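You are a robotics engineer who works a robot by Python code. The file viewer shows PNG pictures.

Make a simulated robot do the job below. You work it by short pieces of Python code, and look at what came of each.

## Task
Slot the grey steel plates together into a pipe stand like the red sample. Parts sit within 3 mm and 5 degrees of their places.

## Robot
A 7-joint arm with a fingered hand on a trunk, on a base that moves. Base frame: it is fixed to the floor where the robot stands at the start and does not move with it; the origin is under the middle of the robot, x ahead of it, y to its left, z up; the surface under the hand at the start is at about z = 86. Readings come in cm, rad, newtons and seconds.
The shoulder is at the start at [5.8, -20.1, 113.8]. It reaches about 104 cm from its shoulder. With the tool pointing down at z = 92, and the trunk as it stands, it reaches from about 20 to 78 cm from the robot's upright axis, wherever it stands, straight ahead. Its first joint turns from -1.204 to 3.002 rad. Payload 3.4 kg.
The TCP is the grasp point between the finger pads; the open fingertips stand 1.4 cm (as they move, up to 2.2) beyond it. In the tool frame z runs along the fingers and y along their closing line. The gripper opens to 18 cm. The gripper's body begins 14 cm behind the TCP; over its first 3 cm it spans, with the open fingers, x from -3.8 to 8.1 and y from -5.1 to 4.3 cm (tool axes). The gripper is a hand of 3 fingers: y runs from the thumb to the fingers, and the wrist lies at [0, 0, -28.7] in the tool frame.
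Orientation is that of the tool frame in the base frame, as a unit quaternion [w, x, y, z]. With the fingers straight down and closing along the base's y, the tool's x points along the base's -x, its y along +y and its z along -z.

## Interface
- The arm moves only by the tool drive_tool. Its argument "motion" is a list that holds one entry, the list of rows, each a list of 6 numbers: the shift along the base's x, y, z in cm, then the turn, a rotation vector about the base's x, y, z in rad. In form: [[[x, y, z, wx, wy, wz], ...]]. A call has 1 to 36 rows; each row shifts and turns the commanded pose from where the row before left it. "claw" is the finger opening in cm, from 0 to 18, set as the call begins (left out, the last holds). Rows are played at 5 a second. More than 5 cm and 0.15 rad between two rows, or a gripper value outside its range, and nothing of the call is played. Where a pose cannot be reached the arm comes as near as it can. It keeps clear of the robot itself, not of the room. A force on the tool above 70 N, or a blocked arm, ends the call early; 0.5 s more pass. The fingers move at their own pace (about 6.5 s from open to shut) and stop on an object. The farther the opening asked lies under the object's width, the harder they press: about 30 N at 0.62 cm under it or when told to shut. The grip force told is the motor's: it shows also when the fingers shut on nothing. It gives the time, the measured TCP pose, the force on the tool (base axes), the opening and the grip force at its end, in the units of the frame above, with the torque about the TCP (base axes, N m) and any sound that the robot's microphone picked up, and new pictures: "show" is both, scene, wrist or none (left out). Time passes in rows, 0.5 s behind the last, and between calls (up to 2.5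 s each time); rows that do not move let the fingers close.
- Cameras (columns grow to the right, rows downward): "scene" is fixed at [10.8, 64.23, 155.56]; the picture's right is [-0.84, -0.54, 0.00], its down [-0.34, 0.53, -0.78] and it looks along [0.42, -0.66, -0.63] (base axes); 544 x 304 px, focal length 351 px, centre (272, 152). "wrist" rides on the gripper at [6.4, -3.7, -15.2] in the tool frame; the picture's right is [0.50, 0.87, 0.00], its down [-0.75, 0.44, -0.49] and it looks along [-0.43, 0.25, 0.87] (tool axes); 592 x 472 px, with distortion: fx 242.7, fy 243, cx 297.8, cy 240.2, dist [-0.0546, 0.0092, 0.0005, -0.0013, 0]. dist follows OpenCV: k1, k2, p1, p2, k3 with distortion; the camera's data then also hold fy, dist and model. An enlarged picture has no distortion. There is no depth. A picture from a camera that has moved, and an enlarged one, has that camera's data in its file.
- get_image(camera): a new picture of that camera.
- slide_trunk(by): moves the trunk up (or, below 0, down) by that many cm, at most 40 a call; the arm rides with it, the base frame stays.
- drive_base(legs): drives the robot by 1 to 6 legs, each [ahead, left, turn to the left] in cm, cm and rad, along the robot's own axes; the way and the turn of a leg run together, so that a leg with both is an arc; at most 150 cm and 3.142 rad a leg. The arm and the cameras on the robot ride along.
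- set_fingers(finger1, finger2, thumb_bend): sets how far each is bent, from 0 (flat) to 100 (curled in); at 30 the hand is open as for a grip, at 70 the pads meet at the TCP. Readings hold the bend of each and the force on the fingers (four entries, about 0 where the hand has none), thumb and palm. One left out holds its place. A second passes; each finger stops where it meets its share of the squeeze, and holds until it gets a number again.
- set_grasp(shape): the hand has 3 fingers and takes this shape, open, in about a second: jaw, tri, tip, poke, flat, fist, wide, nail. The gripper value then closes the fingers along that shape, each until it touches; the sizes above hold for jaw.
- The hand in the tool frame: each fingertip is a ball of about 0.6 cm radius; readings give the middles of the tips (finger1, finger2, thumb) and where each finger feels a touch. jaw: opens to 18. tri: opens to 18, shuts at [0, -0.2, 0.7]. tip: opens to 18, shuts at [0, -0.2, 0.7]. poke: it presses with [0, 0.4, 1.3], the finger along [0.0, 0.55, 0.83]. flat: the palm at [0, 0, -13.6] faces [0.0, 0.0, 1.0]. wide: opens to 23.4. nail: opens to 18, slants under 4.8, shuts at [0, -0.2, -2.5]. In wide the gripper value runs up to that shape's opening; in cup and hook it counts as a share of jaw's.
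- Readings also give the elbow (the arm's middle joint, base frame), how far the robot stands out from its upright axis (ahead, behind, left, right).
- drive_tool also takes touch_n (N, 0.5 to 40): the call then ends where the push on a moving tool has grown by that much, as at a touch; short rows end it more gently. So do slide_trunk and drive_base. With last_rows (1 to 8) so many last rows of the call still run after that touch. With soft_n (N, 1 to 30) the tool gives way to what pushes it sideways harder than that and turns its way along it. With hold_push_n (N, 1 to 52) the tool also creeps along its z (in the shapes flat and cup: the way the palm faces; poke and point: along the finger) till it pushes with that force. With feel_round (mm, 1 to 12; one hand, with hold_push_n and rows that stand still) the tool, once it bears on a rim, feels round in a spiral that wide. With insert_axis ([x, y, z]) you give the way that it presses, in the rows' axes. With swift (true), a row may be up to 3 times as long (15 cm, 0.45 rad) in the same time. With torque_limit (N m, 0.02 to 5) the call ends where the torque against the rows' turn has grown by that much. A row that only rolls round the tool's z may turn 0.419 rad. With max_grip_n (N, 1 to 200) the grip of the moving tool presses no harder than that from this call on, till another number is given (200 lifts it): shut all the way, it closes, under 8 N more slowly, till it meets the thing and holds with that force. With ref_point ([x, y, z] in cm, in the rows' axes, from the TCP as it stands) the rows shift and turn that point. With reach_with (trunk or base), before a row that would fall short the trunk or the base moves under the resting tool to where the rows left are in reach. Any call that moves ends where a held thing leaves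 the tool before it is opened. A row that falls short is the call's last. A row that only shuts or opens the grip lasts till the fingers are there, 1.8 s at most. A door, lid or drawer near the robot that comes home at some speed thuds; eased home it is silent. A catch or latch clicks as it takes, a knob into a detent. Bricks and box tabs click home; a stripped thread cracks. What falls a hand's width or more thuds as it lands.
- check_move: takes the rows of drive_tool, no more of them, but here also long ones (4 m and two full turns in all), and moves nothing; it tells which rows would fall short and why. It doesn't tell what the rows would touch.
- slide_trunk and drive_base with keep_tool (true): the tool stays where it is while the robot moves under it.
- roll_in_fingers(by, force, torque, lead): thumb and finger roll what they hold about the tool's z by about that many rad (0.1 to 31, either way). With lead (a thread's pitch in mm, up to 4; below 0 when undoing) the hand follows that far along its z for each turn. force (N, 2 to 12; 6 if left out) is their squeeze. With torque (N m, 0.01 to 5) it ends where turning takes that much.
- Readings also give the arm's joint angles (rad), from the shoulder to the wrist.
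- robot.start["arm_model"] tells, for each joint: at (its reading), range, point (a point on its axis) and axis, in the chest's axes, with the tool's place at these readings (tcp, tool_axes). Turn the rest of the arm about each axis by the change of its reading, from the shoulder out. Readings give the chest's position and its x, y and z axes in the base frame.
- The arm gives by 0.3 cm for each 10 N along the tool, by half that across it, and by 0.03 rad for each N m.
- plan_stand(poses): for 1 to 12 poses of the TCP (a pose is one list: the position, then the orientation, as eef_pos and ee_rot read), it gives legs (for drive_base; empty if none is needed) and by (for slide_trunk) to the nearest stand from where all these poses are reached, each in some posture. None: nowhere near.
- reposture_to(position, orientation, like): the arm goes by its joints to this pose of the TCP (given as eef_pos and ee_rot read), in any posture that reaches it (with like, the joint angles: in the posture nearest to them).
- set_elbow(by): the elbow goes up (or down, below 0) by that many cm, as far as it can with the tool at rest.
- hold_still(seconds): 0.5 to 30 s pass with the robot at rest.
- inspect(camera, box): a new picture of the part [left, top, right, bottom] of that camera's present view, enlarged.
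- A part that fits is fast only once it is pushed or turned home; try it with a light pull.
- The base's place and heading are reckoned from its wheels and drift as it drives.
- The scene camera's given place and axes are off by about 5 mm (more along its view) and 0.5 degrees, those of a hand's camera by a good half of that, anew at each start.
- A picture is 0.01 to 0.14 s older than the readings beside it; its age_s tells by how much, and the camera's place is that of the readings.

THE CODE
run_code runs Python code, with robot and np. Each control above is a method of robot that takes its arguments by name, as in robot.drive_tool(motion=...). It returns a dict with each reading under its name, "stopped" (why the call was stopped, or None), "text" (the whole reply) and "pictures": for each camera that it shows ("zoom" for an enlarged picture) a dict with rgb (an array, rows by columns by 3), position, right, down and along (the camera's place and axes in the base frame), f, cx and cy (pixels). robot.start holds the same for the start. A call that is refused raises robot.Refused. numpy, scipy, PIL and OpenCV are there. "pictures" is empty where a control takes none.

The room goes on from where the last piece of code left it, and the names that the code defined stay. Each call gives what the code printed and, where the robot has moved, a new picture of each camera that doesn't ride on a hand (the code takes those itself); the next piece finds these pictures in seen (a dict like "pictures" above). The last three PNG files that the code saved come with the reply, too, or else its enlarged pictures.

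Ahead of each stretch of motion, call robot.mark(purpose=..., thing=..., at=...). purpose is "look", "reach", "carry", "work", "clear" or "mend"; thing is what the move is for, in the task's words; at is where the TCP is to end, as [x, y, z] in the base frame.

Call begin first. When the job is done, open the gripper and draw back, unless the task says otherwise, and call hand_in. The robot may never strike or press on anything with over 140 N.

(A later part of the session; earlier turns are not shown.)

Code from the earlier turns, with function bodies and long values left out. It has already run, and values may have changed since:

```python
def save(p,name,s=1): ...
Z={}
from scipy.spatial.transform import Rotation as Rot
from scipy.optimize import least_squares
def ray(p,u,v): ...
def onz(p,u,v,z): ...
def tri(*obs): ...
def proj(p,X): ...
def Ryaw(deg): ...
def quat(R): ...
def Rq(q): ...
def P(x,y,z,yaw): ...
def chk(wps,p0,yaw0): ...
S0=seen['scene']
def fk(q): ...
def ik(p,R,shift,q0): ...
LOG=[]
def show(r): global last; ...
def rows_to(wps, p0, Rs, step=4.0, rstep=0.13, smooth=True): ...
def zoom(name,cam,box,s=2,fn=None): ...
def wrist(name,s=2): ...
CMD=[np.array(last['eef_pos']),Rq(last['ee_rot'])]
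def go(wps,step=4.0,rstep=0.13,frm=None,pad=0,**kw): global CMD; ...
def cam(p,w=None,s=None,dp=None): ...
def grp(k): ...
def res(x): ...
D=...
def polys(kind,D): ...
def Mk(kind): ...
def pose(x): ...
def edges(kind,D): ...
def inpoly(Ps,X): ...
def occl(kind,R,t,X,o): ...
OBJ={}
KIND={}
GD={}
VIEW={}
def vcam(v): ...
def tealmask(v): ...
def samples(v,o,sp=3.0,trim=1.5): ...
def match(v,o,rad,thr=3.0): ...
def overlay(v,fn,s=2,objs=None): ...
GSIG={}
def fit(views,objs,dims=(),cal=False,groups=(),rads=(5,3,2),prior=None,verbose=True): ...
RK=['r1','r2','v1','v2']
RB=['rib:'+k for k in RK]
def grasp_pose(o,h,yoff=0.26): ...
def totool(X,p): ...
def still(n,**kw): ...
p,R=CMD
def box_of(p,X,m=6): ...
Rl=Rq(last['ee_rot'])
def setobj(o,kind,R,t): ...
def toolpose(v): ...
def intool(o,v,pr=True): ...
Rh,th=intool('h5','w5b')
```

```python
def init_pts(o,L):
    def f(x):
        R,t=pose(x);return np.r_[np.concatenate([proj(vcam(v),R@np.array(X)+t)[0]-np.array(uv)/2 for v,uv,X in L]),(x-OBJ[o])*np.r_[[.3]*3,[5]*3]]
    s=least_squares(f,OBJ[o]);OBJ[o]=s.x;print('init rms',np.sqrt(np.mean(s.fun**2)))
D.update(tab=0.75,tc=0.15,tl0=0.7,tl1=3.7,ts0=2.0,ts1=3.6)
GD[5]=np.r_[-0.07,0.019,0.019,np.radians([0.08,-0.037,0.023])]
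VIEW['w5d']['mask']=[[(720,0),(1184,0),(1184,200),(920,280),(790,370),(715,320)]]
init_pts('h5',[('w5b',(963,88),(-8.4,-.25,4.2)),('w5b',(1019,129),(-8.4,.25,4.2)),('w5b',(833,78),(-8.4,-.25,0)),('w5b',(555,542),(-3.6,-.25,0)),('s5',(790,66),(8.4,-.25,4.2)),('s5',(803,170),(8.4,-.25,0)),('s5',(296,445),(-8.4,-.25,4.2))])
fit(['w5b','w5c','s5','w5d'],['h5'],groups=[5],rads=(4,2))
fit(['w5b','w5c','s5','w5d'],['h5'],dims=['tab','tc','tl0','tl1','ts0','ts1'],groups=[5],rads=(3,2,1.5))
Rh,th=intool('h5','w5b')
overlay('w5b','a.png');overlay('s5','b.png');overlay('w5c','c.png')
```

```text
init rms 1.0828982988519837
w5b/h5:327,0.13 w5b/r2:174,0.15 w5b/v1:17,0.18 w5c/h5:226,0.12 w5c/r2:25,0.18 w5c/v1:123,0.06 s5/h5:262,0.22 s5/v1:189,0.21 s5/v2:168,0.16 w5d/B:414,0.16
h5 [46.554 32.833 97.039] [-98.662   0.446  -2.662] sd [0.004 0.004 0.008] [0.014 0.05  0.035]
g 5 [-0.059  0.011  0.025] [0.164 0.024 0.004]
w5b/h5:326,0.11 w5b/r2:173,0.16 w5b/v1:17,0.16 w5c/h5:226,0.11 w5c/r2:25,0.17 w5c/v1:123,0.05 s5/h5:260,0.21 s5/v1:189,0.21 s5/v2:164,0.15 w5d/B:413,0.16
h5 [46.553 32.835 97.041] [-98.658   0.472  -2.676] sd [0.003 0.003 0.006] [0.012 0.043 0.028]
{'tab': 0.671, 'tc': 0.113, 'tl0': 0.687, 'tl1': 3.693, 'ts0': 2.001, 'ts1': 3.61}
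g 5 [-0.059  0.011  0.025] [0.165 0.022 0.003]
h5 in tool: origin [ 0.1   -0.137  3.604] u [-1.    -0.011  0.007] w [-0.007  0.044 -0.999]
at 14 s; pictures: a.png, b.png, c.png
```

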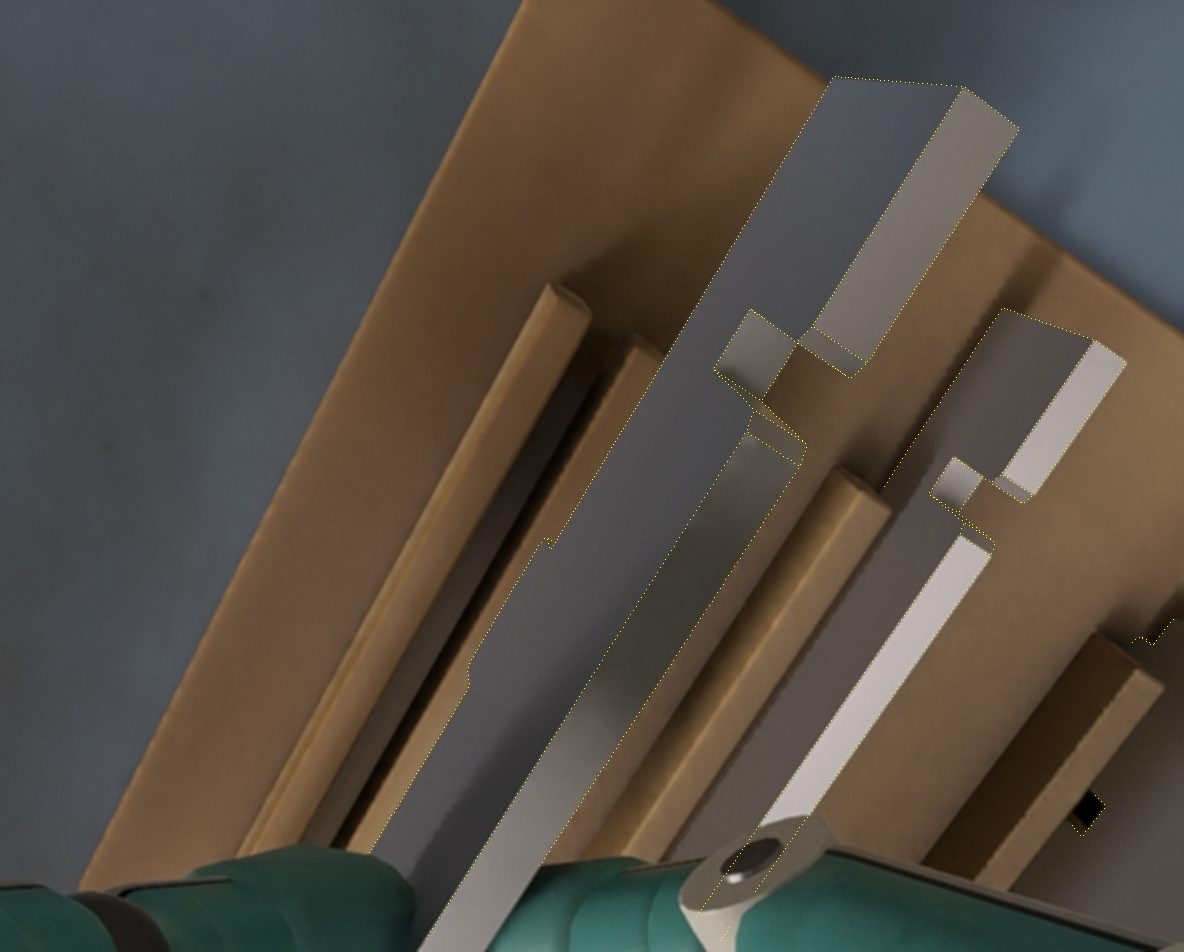

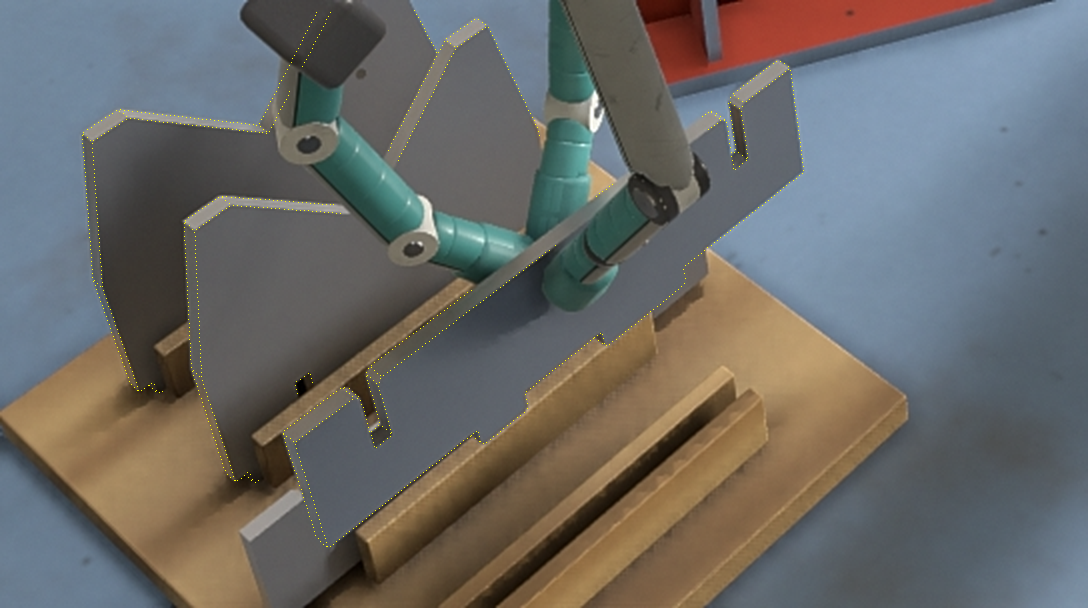

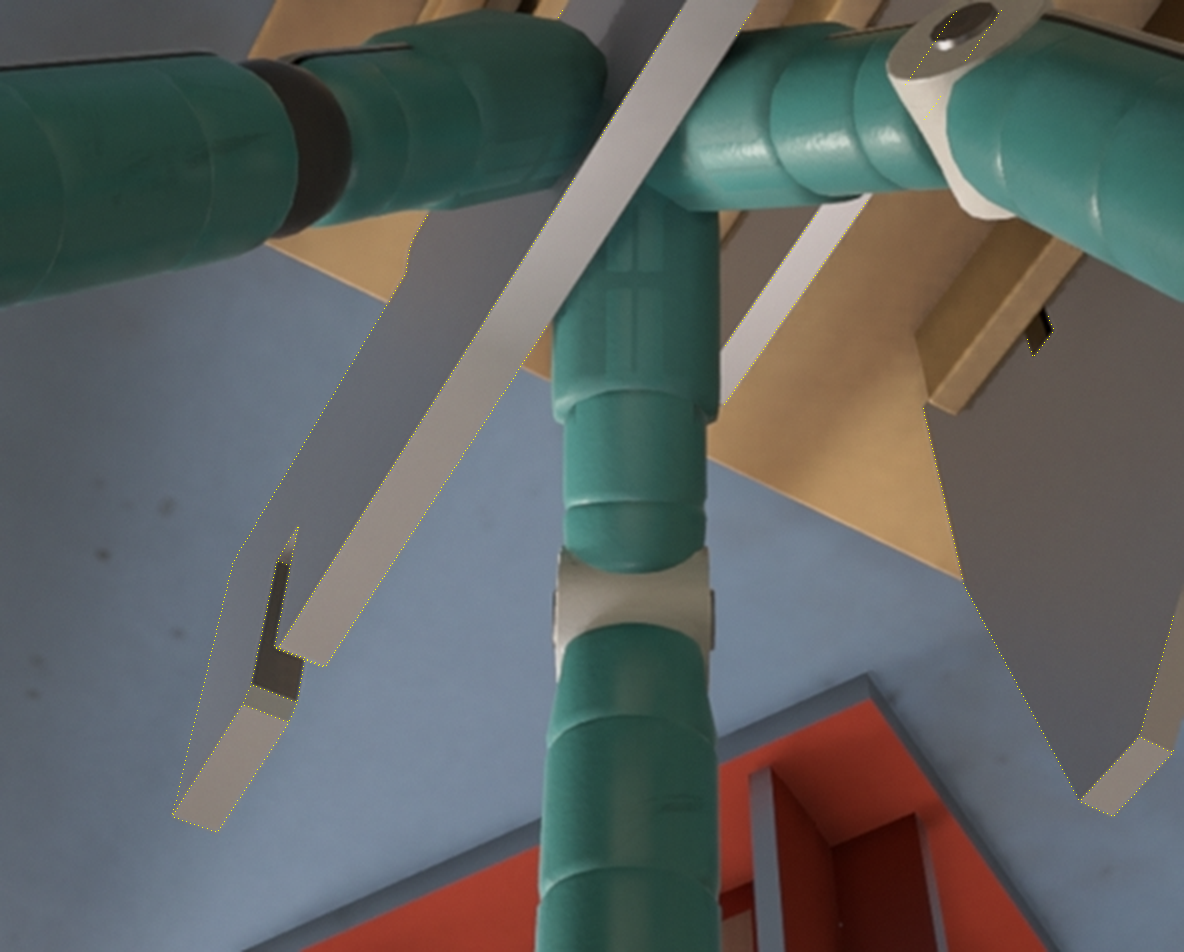

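```python
for v in Z:
    p=Z[v]
    if p['cam']=='wrist': print(v,totool(p['position'],p),p['R'].T@p['right'],p['R'].T@p['along'],p['position'])
for r in LOG: print(r['eef_pos'],r['robot x, y, heading'],r['chest position'],r['chest axes'][0], np.array(r['chest axes']).T@fk(r['joint angles'])[0]+r['chest position'])
print(robot.get_image(camera='wrist')['text'])
```

```text
wrack [  6.361  -3.519 -15.294] [0.501 0.866 0.001] [-0.428  0.247  0.87 ] [ 46.04  -0.78 133.09]
wsamp [  6.361  -3.519 -15.294] [0.501 0.866 0.001] [-0.428  0.247  0.87 ] [ 46.04  -0.78 133.09]
wbase [  6.361  -3.519 -15.294] [0.501 0.866 0.001] [-0.428  0.247  0.87 ] [ 46.04  -0.78 133.09]
w1rack [  6.141  -3.48  -15.193] [0.5   0.866 0.001] [-0.427  0.245  0.871] [ 49.31  17.51 133.05]
w1samp [  6.141  -3.48  -15.193] [0.5   0.866 0.001] [-0.427  0.245  0.871] [ 49.31  17.51 133.05]
w1base [  6.141  -3.48  -15.193] [0.5   0.866 0.001] [-0.427  0.245  0.871] [ 49.31  17.51 133.05]
w2 [  6.534  -3.635 -15.109] [0.498 0.867 0.001] [-0.425  0.244  0.872] [ 43.8   39.39 116.36]
w2rack [  6.534  -3.635 -15.109] [0.498 0.867 0.001] [-0.425  0.244  0.872] [ 43.8   39.39 116.36]
w2v [  6.534  -3.635 -15.109] [0.498 0.867 0.001] [-0.425  0.244  0.872] [ 43.8   39.39 116.36]
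w2base [  6.534  -3.635 -15.109] [0.498 0.867 0.001] [-0.425  0.244  0.872] [ 43.8   39.39 116.36]
w2samp [  6.534  -3.635 -15.109] [0.498 0.867 0.001] [-0.425  0.244  0.872] [ 43.8   39.39 116.36]
w2end [  6.534  -3.635 -15.109] [0.498 0.867 0.001] [-0.425  0.244  0.872] [ 43.8   39.39 116.36]
w3 [  6.48   -3.674 -15.295] [ 0.501  0.865 -0.001] [-0.427  0.248  0.87 ] [ 44.17  39.56 106.94]
w3a [  6.48   -3.674 -15.295] [ 0.501  0.865 -0.001] [-0.427  0.248  0.87 ] [ 44.17  39.56 106.94]
w3b [  6.48   -3.674 -15.295] [ 0.501  0.865 -0.001] [-0.427  0.248  0.87 ] [ 44.17  39.56 106.94]
w3c [  6.48   -3.674 -15.295] [ 0.501  0.865 -0.001] [-0.427  0.248  0.87 ] [ 44.17  39.56 106.94]
w4a [  6.624  -3.876 -15.195] [ 0.501  0.865 -0.002] [-0.426  0.249  0.87 ] [ 44.13  39.68 106.81]
w4b [  6.624  -3.876 -15.195] [ 0.501  0.865 -0.002] [-0.426  0.249  0.87 ] [ 44.13  39.68 106.81]
w4c [  6.624  -3.876 -15.195] [ 0.501  0.865 -0.002] [-0.426  0.249  0.87 ] [ 44.13  39.68 106.81]
w5 [  6.563  -3.594 -15.115] [ 0.501  0.866 -0.001] [-0.427  0.248  0.87 ] [ 44.12  39.72 115.73]
w5b [  6.563  -3.594 -15.115] [ 0.501  0.866 -0.001] [-0.427  0.248  0.87 ] [ 44.12  39.72 115.73]
w5c [  6.563  -3.594 -15.115] [ 0.501  0.866 -0.001] [-0.427  0.248  0.87 ] [ 44.12  39.72 115.73]
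w5d [  6.563  -3.594 -15.115] [ 0.501  0.866 -0.001] [-0.427  0.248  0.87 ] [ 44.12  39.72 115.73]
[55.39, 21.02, 117.84] [3.15, 18.46, -0.003] [7.46, 17.91, 113.92] [0.9913, -0.0014, -0.1316] [ 55.05   21.221 118.008]
[46.48, 32.39, 101.26] [3.48, 18.26, -0.001] [7.41, 17.9, 113.93] [0.9914, -0.0015, -0.1311] [ 46.171  32.596 101.33 ]
[46.88, 32.61, 91.65] [3.47, 18.26, -0.001] [7.43, 17.91, 113.92] [0.9913, -0.0016, -0.1313] [46.572 32.717 91.767]
[47.02, 32.56, 91.62] [3.48, 18.26, -0.001] [7.45, 17.93, 113.92] [0.9913, -0.0016, -0.1314] [46.607 32.826 91.835]
[46.74, 32.7, 100.62] [3.47, 18.26, -0.001] [7.46, 17.92, 113.88] [0.9913, -0.0016, -0.1319] [ 46.504  32.844 100.629]
taken
at 14 s; pictures: none, as the robot has not moved
```

```python
D.update(tab=0.68,tc=0.12,tl0=0.7,tl1=3.7,ts0=2.0,ts1=3.6)
rt=np.array([.5,.866,0]);al=np.array([-.4266,.2463,.8702]);rt/=np.linalg.norm(rt);al-=rt*(al@rt);al/=np.linalg.norm(al);ACT=np.stack([rt,np.cross(al,rt),al],1);PCT=np.array([6.45,-3.68,-15.2])
def fixp(p):
    if p['cam']=='wrist':
        A=np.stack([p['right'],p['down'],p['along']],1);U,_,Vt=np.linalg.svd(A);p['R']=U@Vt@ACT.T;p['tcp']=np.array(p['position'])-p['R']@PCT
    return p
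for v in Z: fixp(Z[v])
_zoom,_wrist=zoom,wrist
zoom=lambda *a,**k: fixp(_zoom(*a,**k));wrist=lambda *a,**k: fixp(_wrist(*a,**k))
intool('r1_4','w4a');Rh,th=intool('h5','w5b')
def target(Rh,th,ub,vb,yaw,h,B='B'):
    Rb,tb=pose(OBJ[B]);Ro=Rb@Rot.from_euler('z',yaw,degrees=True).as_matrix();to=tb+Rb@np.array([ub,vb,h])
    Rt=Ro@Rh.T;return to-Rt@th,Rt
for uv in [(715,275),(888,755)]: print('sample top',onz(cam(Z['wsamp'],dp=GD[0]),uv[0]/2,uv[1]/2,97.4))
from scipy.interpolate import CubicSpline
from scipy.spatial.transform import Slerp
def spline(pts,Ra,Rb,n,r0=0.0,r1=1.0):
    pts=np.array(pts,float);s=np.r_[0,np.cumsum(np.linalg.norm(np.diff(pts,axis=0),axis=1))];s/=s[-1]
    from scipy.interpolate import PchipInterpolator
    cs=PchipInterpolator(s,pts);tt=np.arange(1,n+1)/n;u=tt-0.75*np.sin(2*np.pi*tt)/(2*np.pi)
    rv=Rot.from_matrix(Rb@Ra.T).as_rotvec()
    return [(cs(x),Rot.from_rotvec(rv*np.clip((x-r0)/(r1-r0),0,1)).as_matrix()@Ra) for x in u]
pt,Rt=target(Rh,th,0,-3.4,180,1.8);print(pt)
W=spline([CMD[0],[44,17,103],[44.5,0,103],[51,-22,97],pt],CMD[1],Rt,28,0.1,0.9)
rows=rows_to(W,*CMD,step=4.9);print(len(rows),robot.check_move(motion=[rows])['text'])
```

```text
r1_4 in tool: origin [-0.005 -0.242  3.531] u [ 1.     0.01  -0.007] w [-0.007  0.042 -0.999]
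h5 in tool: origin [-0.001 -0.253  3.529] u [-1.    -0.012  0.008] w [-0.008  0.046 -0.999]
sample top [49.934  4.93  97.4  ]
sample top [57.533 14.853 97.4  ]
[ 53.38  -26.026  92.265]
28 every row is in reach
fingertips at the last pose, as now bent (base frame): [[53.8, -26.2, 91.8], [53.2, -26.6, 91.8], [53.0, -25.4, 91.9]]
at 14 s; pictures: scene
```

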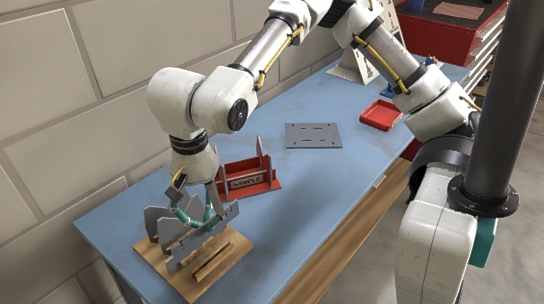

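```python
robot.mark(purpose='carry',thing='first grey rail plate',at=[float(v) for v in target(Rh,th,0,-3.4,180,0)[0]])
r=go(W,step=4.9,pad=1)
wrist('w6')
zoom('w6b','wrist',[235,85,385,215]);zoom('w6c','wrist',[185,195,335,315],0)
Rb,tb=pose(OBJ['B'])
SB=box_of(S0,np.array([[x,y,z] for x in(-9,9) for y in(-6.8,6.8) for z in(-1,6)])@Rb.T+tb,3)
zoom('s6','scene',SB)
```

```text
stop: None | t 20.1 pos [53.24, -25.94, 92.25] ypr [-146.296   -0.621    2.446] F [0.2, -0.5, -2.8] T [0.0, -0.03, 0.03] w 0.54 gf 30.0
   tips [[0.31, 0.23, 0.61], [-0.36, 0.49, 0.65], [0.03, -0.66, 0.49]] ff [0.0, 0.0, 0.0, 0.0, 29.4, 0.1] bend [71.0, 70.0, 68.0] q [2.382, 1.339, -2.135, 2.063, 1.7, -1.613, 1.66]
    touch : [None, None, [-0.01, -0.4, 0.64]]
    joints allow a turn about the tool's z of : [1.396, -4.538]
at 20 s; pictures: scene, w6.png, w6b.png, s6.png
```

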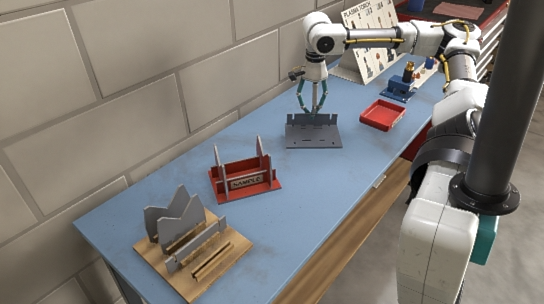

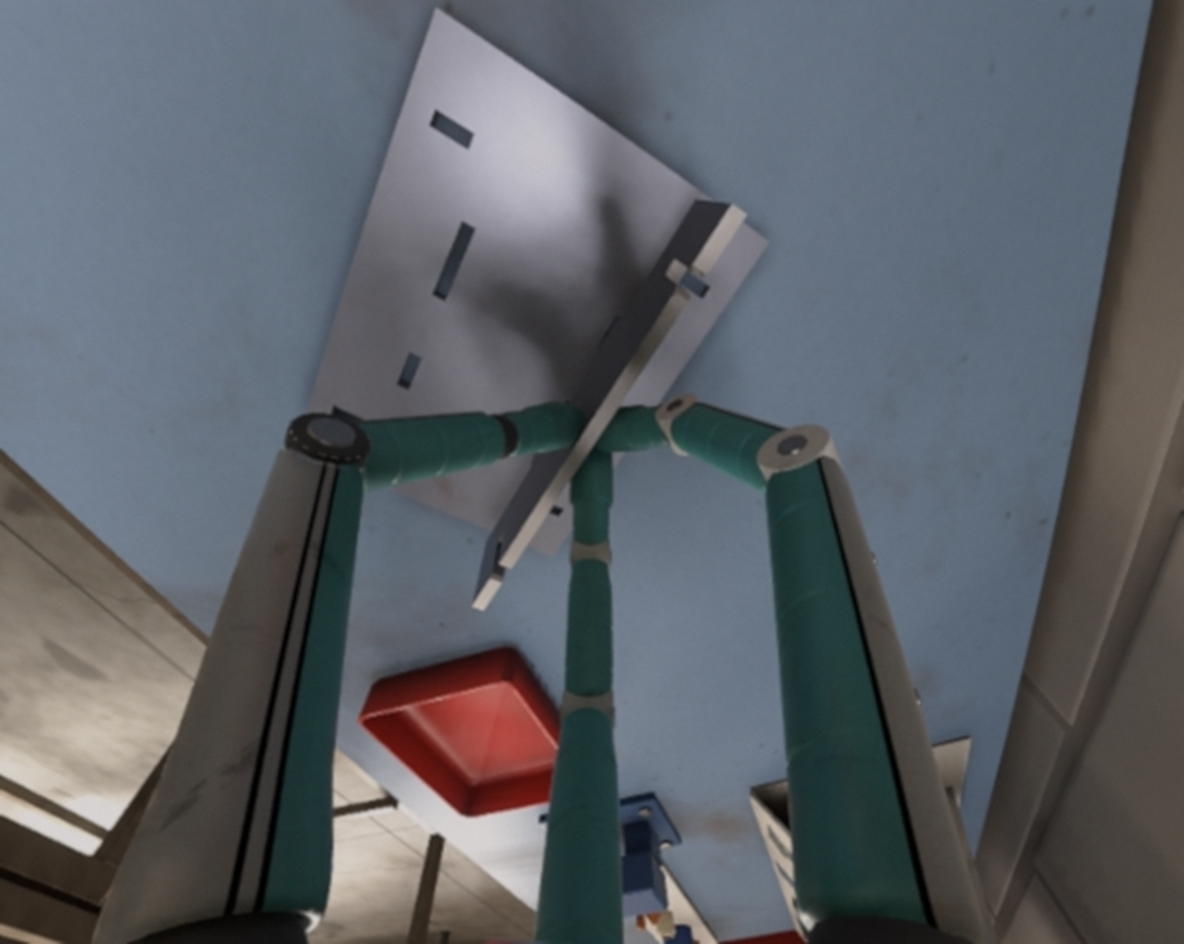

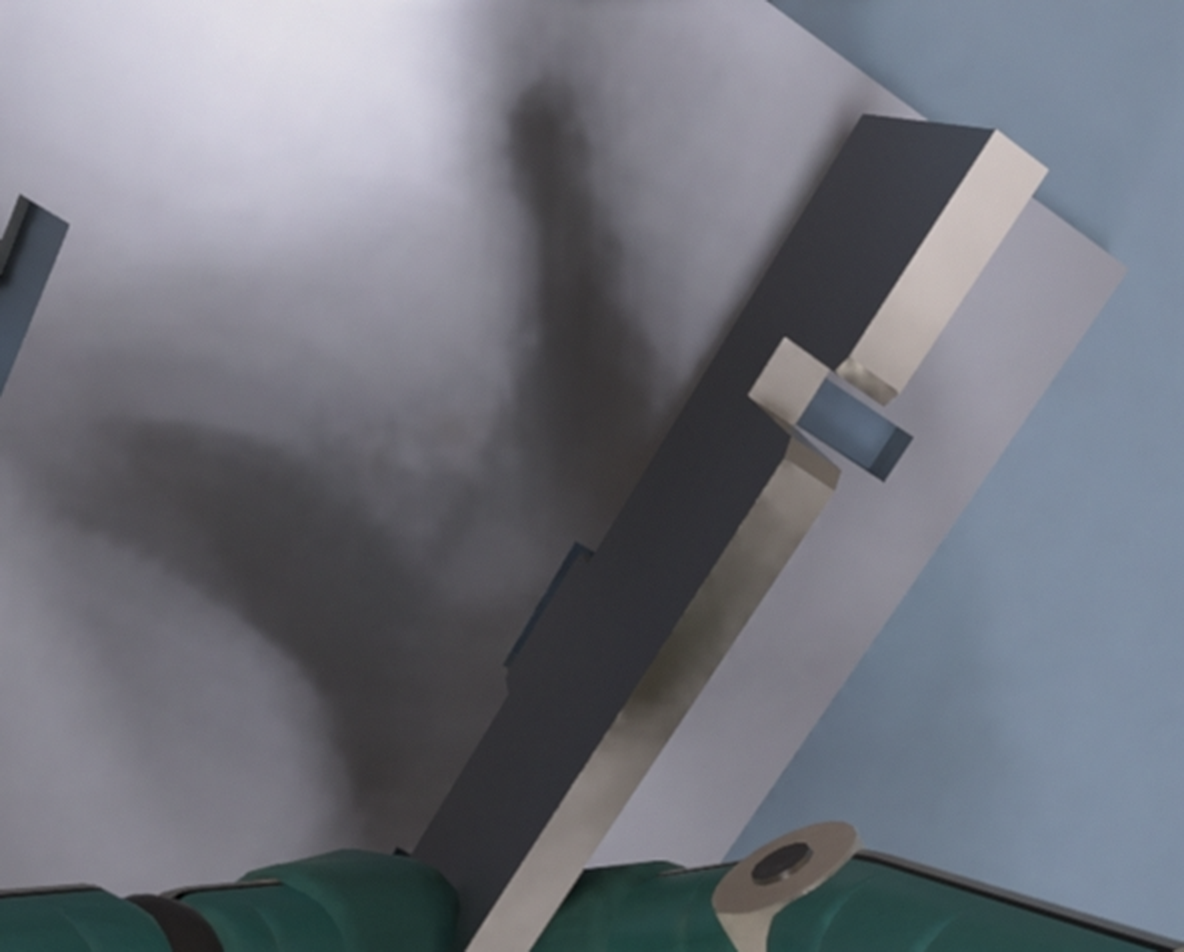

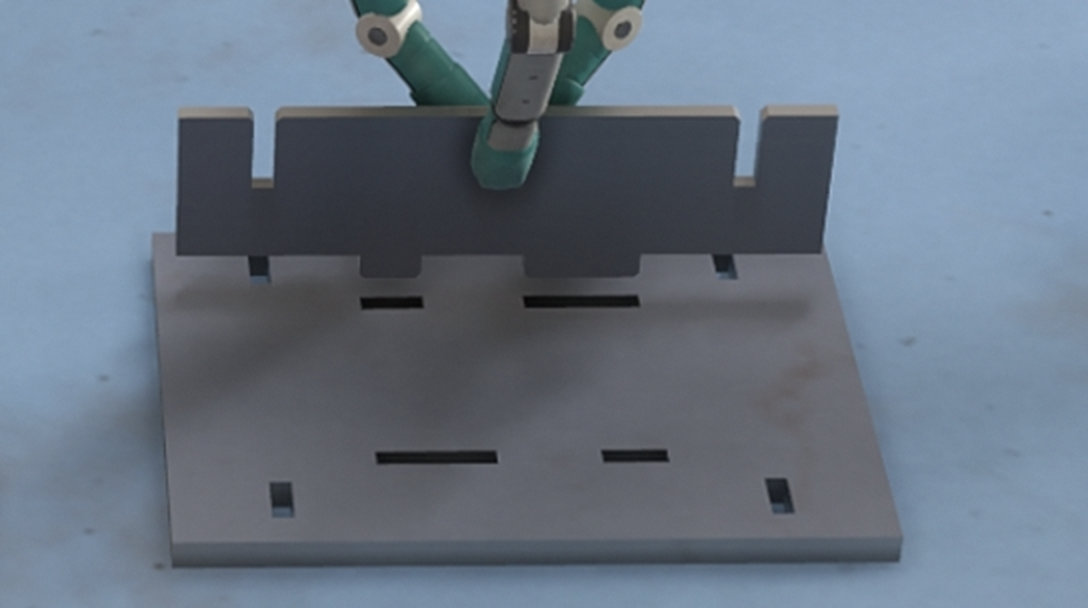

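```python
zoom('w6d','wrist',[160,0,340,160],0)
GD[6]=np.zeros(6);GSIG[6]=np.r_[.3,.3,.2,.004,.004,.006]
setobj('h6','rail',Z['w6b']['R']@Rh,Z['w6b']['tcp']+Z['w6b']['R']@th)
VIEW['w6']=dict(g=6,objs=['B'],occ=['h6'])
fit(['w6'],[],groups=[6],rads=(6,3,2))
Rt_,tt_=toolpose('w6');setobj('h6','rail',Rt_@Rh,tt_+Rt_@th)
VIEW['w6']=dict(g=6,objs=['B','h6'])
fit(['w6'],['h6'],groups=[6],rads=(3,2))
for v in ['w6b','w6c','w6d']: VIEW[v]=dict(g=6,objs=['B','h6'])
VIEW['s6']=dict(g=None,objs=['B','h6'])
def inbase(o,B='B'):
    Rb,tb=pose(OBJ[B]);R,t=pose(OBJ[o]);tr=Rb.T@(t-tb);e=Rot.from_matrix(Rb.T@R).as_euler('ZYX',degrees=True);print(o,'in base',tr,e);return tr,e
fit(['w6b','w6c','w6d'],['h6'],groups=[6],rads=(4,2,1.5));inbase('h6');intool('h6','w6b')
GD['s6']=np.zeros(6)
_cam=cam
def cam(p,w=None,s=None,dp=None):
    q=_cam(p,w,s,dp)
    if dp is not None and p['cam']=='scene': q['position']=q['position']+dp[:3]
    return q
VIEW['s6']['g']='s6'
fit(['w6b','w6c','w6d','s6'],['h6'],groups=[6,'s6'],rads=(3,2,1.5));inbase('h6');intool('h6','w6b')
overlay('w6b','a.png');overlay('s6','b.png');overlay('w6c','c.png')
print(Z['w6b']['tcp'],CMD[0],np.degrees(Rot.from_matrix(Z['w6b']['R']@CMD[1].T).as_rotvec()))
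```

```text
w6/B:217,0.14
g 6 [0.102 0.125 0.023] [-0.011 -0.094  0.034]
w6/B:220,0.14 w6/h6:170,0.13
h6 [ 53.337 -25.768  88.68 ] [-147.44    -0.27    -0.814] sd [0.022 0.024 0.06 ] [0.136 0.473 0.275]
g 6 [0.104 0.126 0.024] [-0.019 -0.092  0.041]
w6b/B:160,0.13 w6b/h6:340,0.15 w6c/B:56,0.12 w6c/h6:271,0.11 w6d/B:296,0.11 w6d/h6:133,0.13
h6 [ 53.34  -25.76   88.698] [-147.422   -0.215   -1.102] sd [0.003 0.003 0.006] [0.016 0.058 0.072]
g 6 [0.111 0.117 0.048] [ 0.04  -0.063  0.062]
h6 in base [ 0.142 -3.245  1.77 ] [179.194  -0.255  -1.126]
h6 in tool: origin [-0.005 -0.302  3.547] u [-1.    -0.021  0.007] w [-0.008  0.063 -0.998]
w6b/B:160,0.13 w6b/h6:340,0.15 w6c/B:56,0.12 w6c/h6:271,0.11 w6d/B:296,0.11 w6d/h6:133,0.14 s6/B:397,0.16 s6/h6:356,0.15
h6 [ 53.34  -25.761  88.7  ] [-147.422   -0.186   -1.129] sd [0.003 0.003 0.005] [0.015 0.028 0.06 ]
g 6 [0.111 0.114 0.047] [ 0.071 -0.064  0.058]
g s6 [-0.028  0.028  0.025] [0. 0. 0.]
h6 in base [ 0.142 -3.246  1.771] [179.194  -0.226  -1.152]
h6 in tool: origin [-0.004 -0.302  3.545] u [-1.    -0.021  0.007] w [-0.008  0.063 -0.998]
[ 53.348 -25.974  92.207] [ 53.38  -26.026  92.265] [-0.032  0.323 -0.326]
at 20 s; pictures: a.png, b.png, c.png
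```

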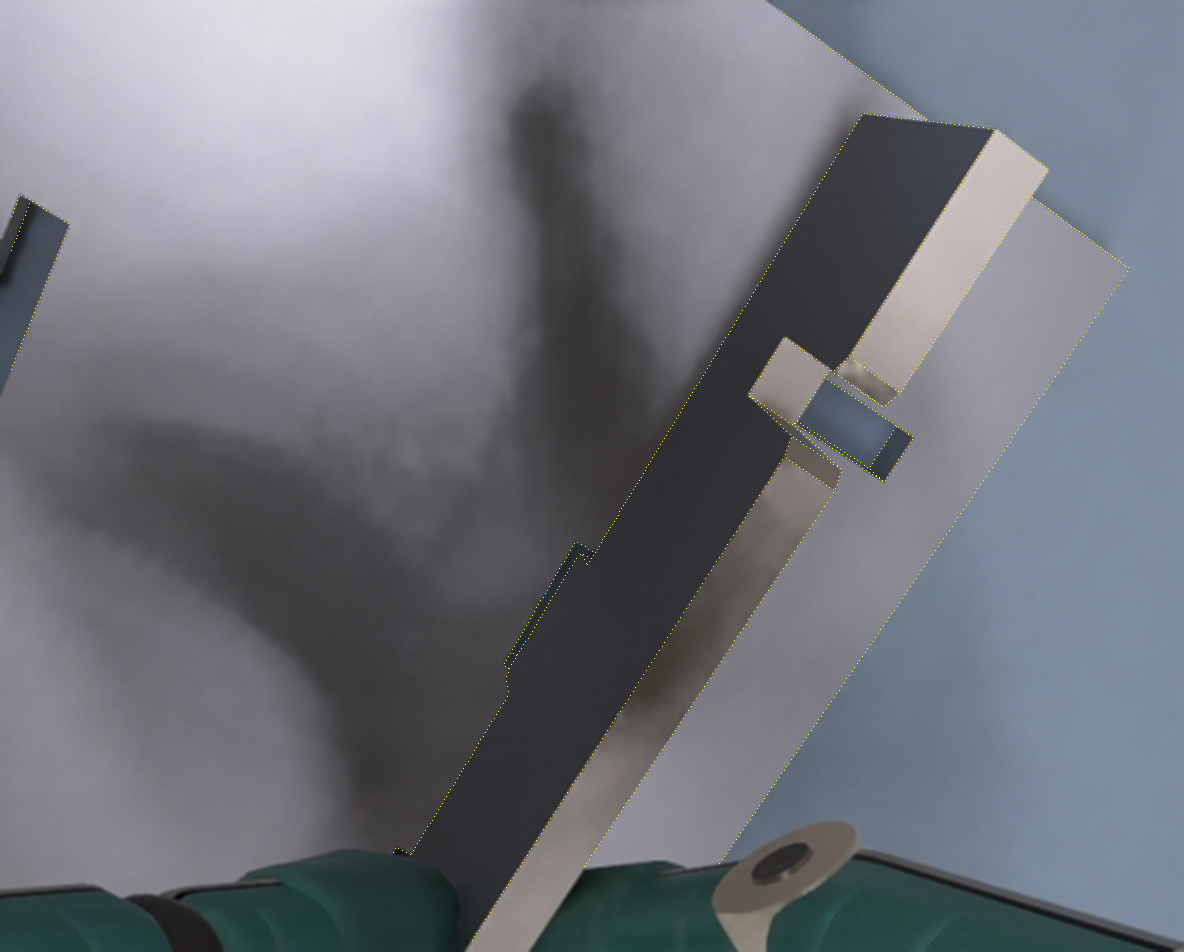

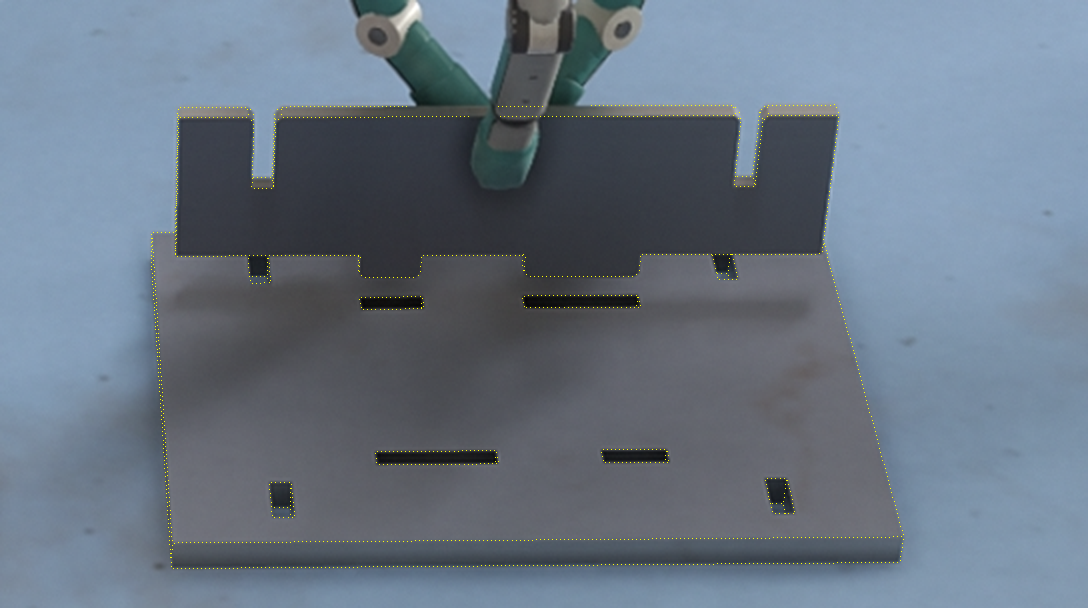

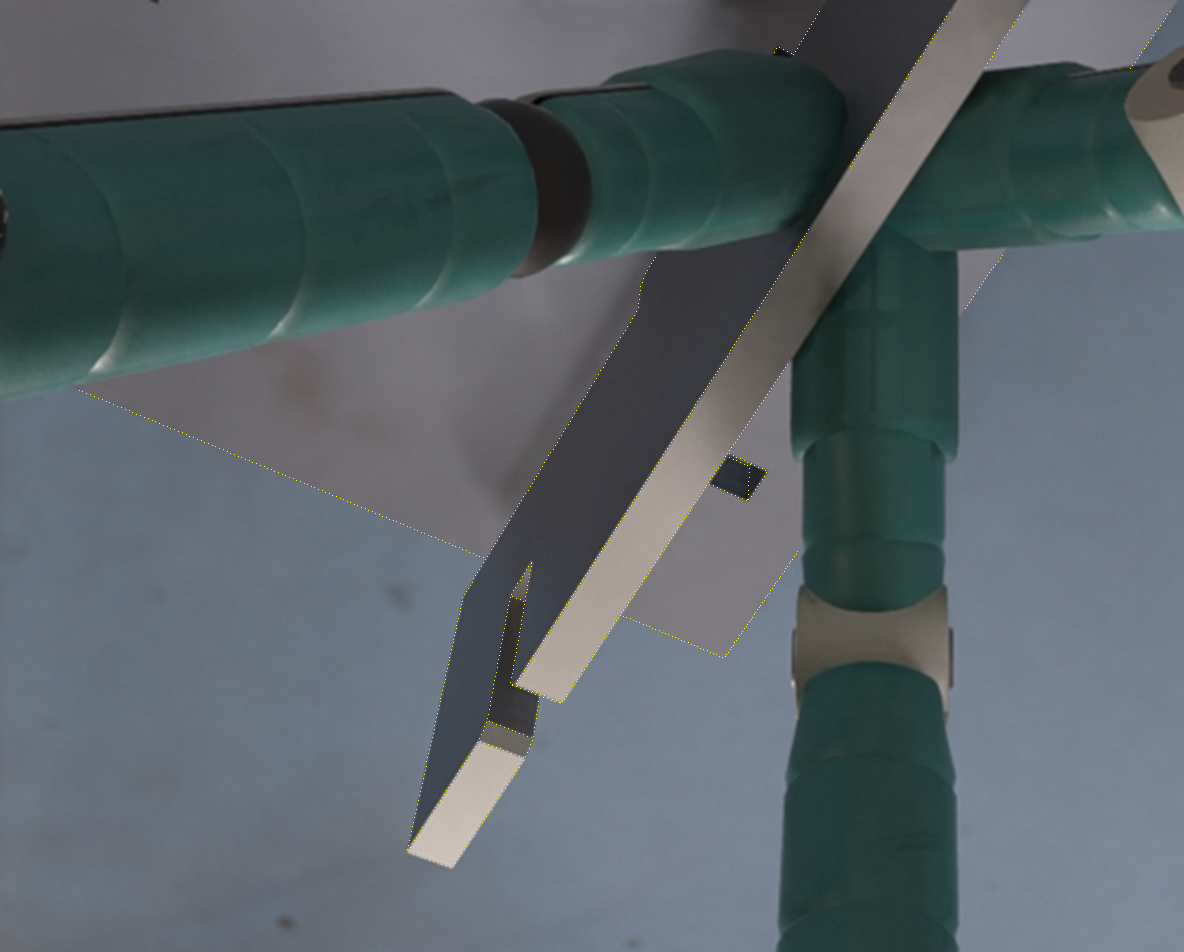

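```python
NV=6;HELD='h6';HV='w6b';PLACED=[]
def delta(ub,vb,yaw,h):
    Rh,th=intool(HELD,HV,False);pt,Rt=target(Rh,th,ub,vb,yaw,h);Rc,pc=toolpose(HV)
    return pt-pc,Rot.from_matrix(Rt@Rc.T).as_rotvec()
def rel(d,rv=(0,0,0),n=2,pad=0,**kw):
    global CMD
    d=np.array(d,float);rv=np.array(rv,float)
    r=robot.drive_tool(motion=[[[float(v) for v in np.r_[d,rv]/n]]*n+[[0.]*6]*pad],**kw);show(r)
    if r['stopped'] is None: CMD=[CMD[0]+d,Rot.from_rotvec(rv).as_matrix()@CMD[1]]
    else:
        p=wrist('tmp',0);CMD=[p['tcp'],p['R']]
    return r
BOXES=dict(b=[235,85,385,215],c=[185,195,335,315],d=[160,0,340,160])
def measure(boxes=None,scene=True,free=(),first=(5,3,2),ov=('b','s'),g0=None):
    global NV,HELD,HV
    Rh,th=intool(HELD,HV,False);kind=KIND[HELD];gp=GD[VIEW[HV]['g']].copy() if g0 is None else np.array(g0);NV+=1;n=NV;h=f'h{n}';w=f'w{n}'
    wrist(w,0);GD[n]=gp;GSIG[n]=np.r_[.3,.3,.2,.004,.004,.006]
    VIEW[w]=dict(g=n,objs=['B']+PLACED,occ=[h]);Rt,tt=toolpose(w);setobj(h,kind,Rt@Rh,tt+Rt@th)
    fit([w],[],groups=[n],rads=first,verbose=False)
    Rt,tt=toolpose(w);setobj(h,kind,Rt@Rh,tt+Rt@th);VIEW[w]=dict(g=n,objs=['B',h]+PLACED)
    fit([w],[h],groups=[n],rads=(3,2),verbose=False)
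    vs=[]
    for k,b in (boxes or BOXES).items():
        zoom(w+k,'wrist',b,0);VIEW[w+k]=dict(g=n,objs=['B',h]+PLACED);vs.append(w+k)
    fit(vs,[h],groups=[n],rads=(4,2.5),verbose=False);gs=[n]
    if scene:
        zoom(w+'s','scene',SB,0);GD[w+'s']=GD['s6'].copy();GSIG[w+'s']=np.r_[[.2]*3,[.001]*3];VIEW[w+'s']=dict(g=w+'s',objs=['B',h]+PLACED);vs.append(w+'s');gs.append(w+'s')
    fit(vs,[h]+list(free),groups=gs,rads=(3,2,1.5))
    HELD,HV=h,vs[0];intool(h,HV)
    for o in free: inbase(o)
    print('tcp',Z[w]['tcp'],'cmd',CMD[0],np.degrees(Rot.from_matrix(Z[w]['R']@CMD[1].T).as_rotvec()))
    for k in ov: overlay(w+k,f'o_{k}.png')
    return inbase(h)
d,rv=delta(0,-3.4,180,0.85);print(d,np.degrees(rv))
rel(d,rv,n=3)
measure()
```

```text
[-0.083 -0.152 -0.919] [-0.844 -0.817  0.808]
stop: None | t 21.1 pos [53.18, -26.12, 91.52] ypr [-145.212   -0.474    3.814] F [-0.1, 0.7, -2.0] T [0.02, -0.02, -0.02] w 0.54 gf 29.6
   tips [[0.31, 0.23, 0.61], [-0.36, 0.49, 0.65], [0.03, -0.66, 0.49]] ff [0.1, 0.0, 0.1, 0.1, 29.4, 0.0] bend [71.0, 70.0, 68.0] q [2.372, 1.356, -2.14, 2.091, 1.658, -1.597, 1.658]
    touch : [None, None, [0.0, -0.37, 0.61]]
    joints allow a turn about the tool's z of : [1.396, -4.538]
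w7b/B:162,0.13 w7b/h7:323,0.18 w7c/B:54,0.12 w7c/h7:260,0.11 w7d/B:336,0.10 w7d/h7:128,0.17 w7s/B:347,0.16 w7s/h7:336,0.18
h7 [ 53.326 -25.933  87.936] [-146.376    0.202    0.117] sd [0.002 0.003 0.005] [0.015 0.032 0.06 ]
g 7 [0.296 0.1   0.124] [ 0.057 -0.017 -0.042]
g w7s [-0.031  0.022  0.02 ] [0. 0. 0.]
h7 in tool: origin [-0.002 -0.308  3.531] u [-1.    -0.021  0.007] w [-0.008  0.064 -0.998]
tcp [ 53.089 -26.084  91.355] cmd [ 53.297 -26.178  91.346] [-0.046  0.084 -0.003]
h7 in base [ 0.034 -3.382  1.008] [-179.76     0.162    0.093]
at 21 s; pictures: scene, o_b.png, o_s.png
```

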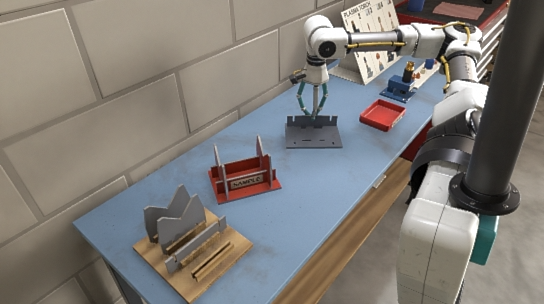

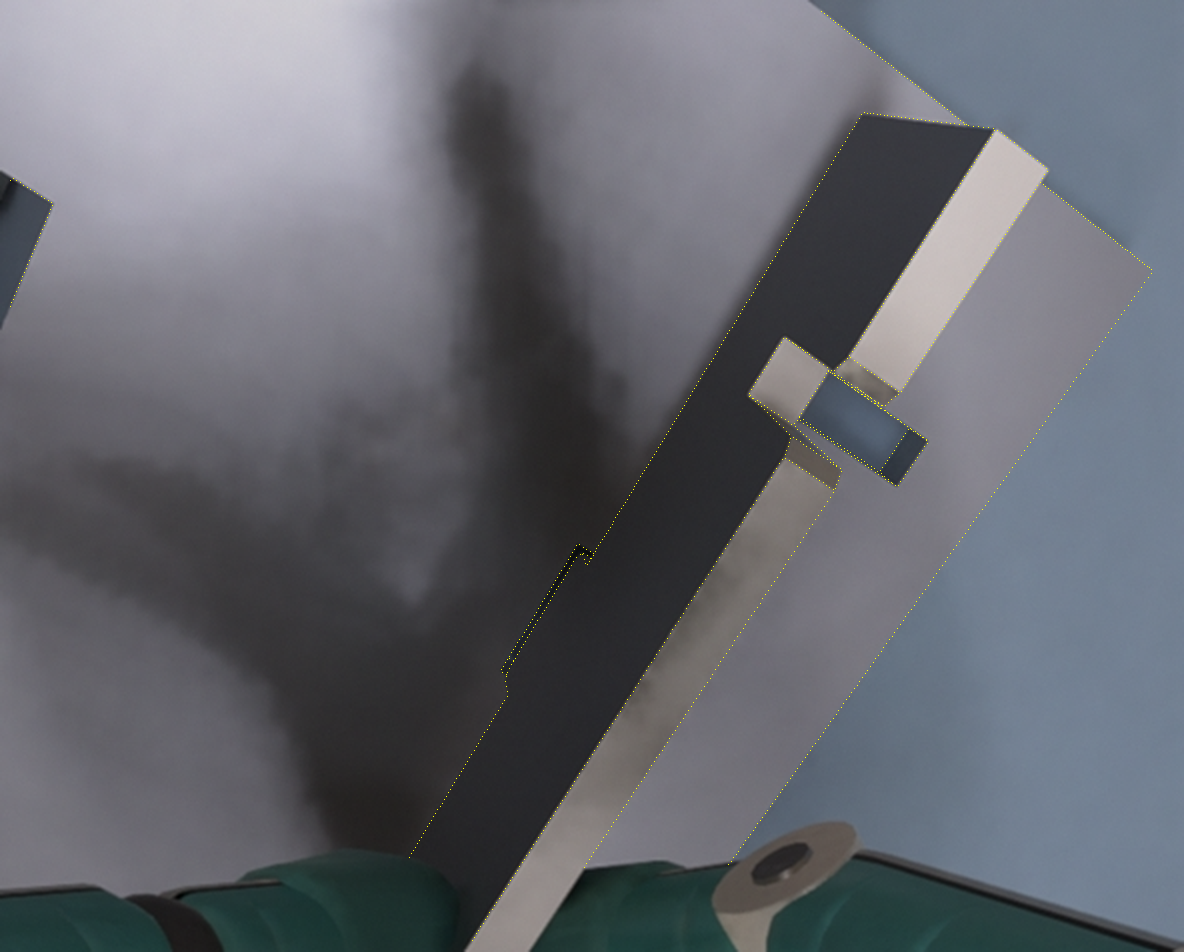

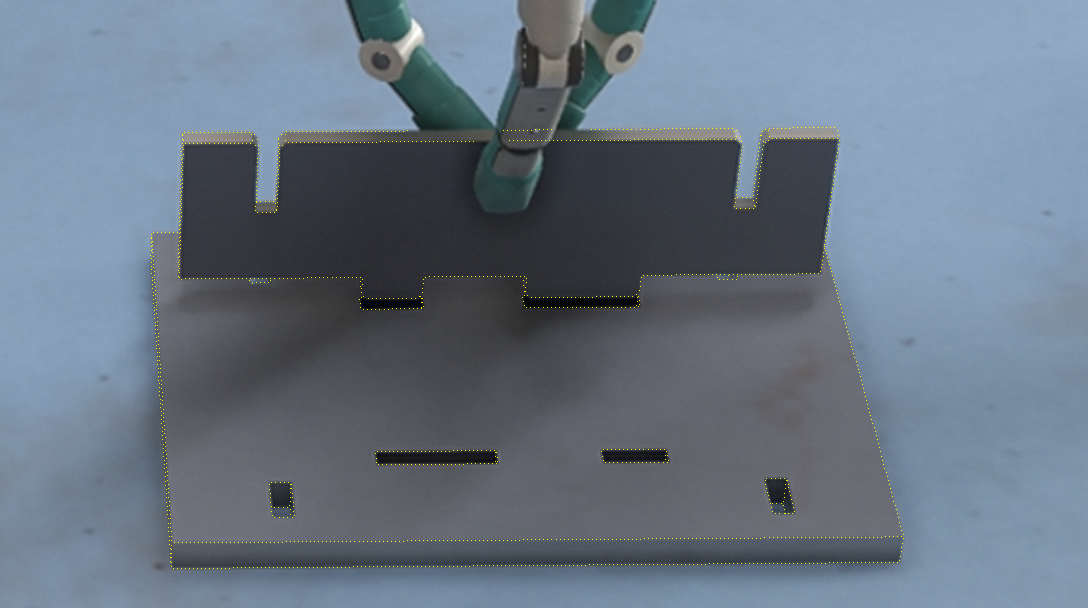

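```python
def insert(ub,vb,yaw,h,stepz=0.15,nfirst=1,**kw):
    global CMD
    d,rv=delta(ub,vb,yaw,h);print(d,np.degrees(rv));n=max(2,int(np.ceil(abs(d[2])/stepz)))
    rows=[[float(v) for v in np.r_[d[:2]/nfirst,d[2]/n,rv/nfirst]]]*nfirst+[[0,0,float(d[2]/n),0,0,0]]*(n-nfirst)
    r=robot.drive_tool(motion=[rows],**kw);show(r)
    if r['stopped'] is None: CMD=[CMD[0]+d,Rot.from_rotvec(rv).as_matrix()@CMD[1]]
    else:
        p=wrist('tmp',0);CMD=[p['tcp'],p['R']]
    return r
insert(0,-3.4,180,-0.1,touch_n=5)
measure()
```

```text
[-0.006 -0.033 -1.108] [-0.012  0.186 -0.24 ]
stop: None | t 23.0 pos [53.23, -26.16, 90.59] ypr [-145.318   -0.362    3.849] F [-2.0, -1.5, -0.5] T [0.01, 0.01, 0.01] w 0.55 gf 29.7
   tips [[0.36, 0.51, 0.7], [-0.36, 0.49, 0.65], [0.03, -0.66, 0.49]] ff [0.1, 0.0, 0.1, 0.0, 29.7, 0.1] bend [71.0, 70.0, 68.0] q [2.351, 1.358, -2.147, 2.096, 1.641, -1.578, 1.662]
    touch : [None, None, [-0.03, -0.35, 0.56]]
    joints allow a turn about the tool's z of : [1.222, -4.538]
w8b/B:143,0.19 w8b/h8:289,0.21 w8c/B:91,0.09 w8c/h8:257,0.13 w8d/B:347,0.12 w8d/h8:133,0.17 w8s/B:309,0.15 w8s/h8:307,0.14
h8 [ 53.32  -25.924  86.933] [-146.627    0.045    0.171] sd [0.002 0.002 0.004] [0.014 0.028 0.052]
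g 8 [0.158 0.107 0.092] [ 0.124 -0.117  0.081]
g w8s [-0.043  0.06   0.05 ] [0. 0. 0.]
h8 in tool: origin [-0.023 -0.305  3.521] u [-1.    -0.025  0.005] w [-0.006  0.065 -0.998]
tcp [ 53.234 -26.059  90.374] cmd [ 53.291 -26.211  90.238] [-0.234 -0.046  0.079]
h8 in base [ 0.033 -3.37   0.005] [179.989   0.005   0.147]
at 23 s; pictures: scene, o_b.png, o_s.png
```

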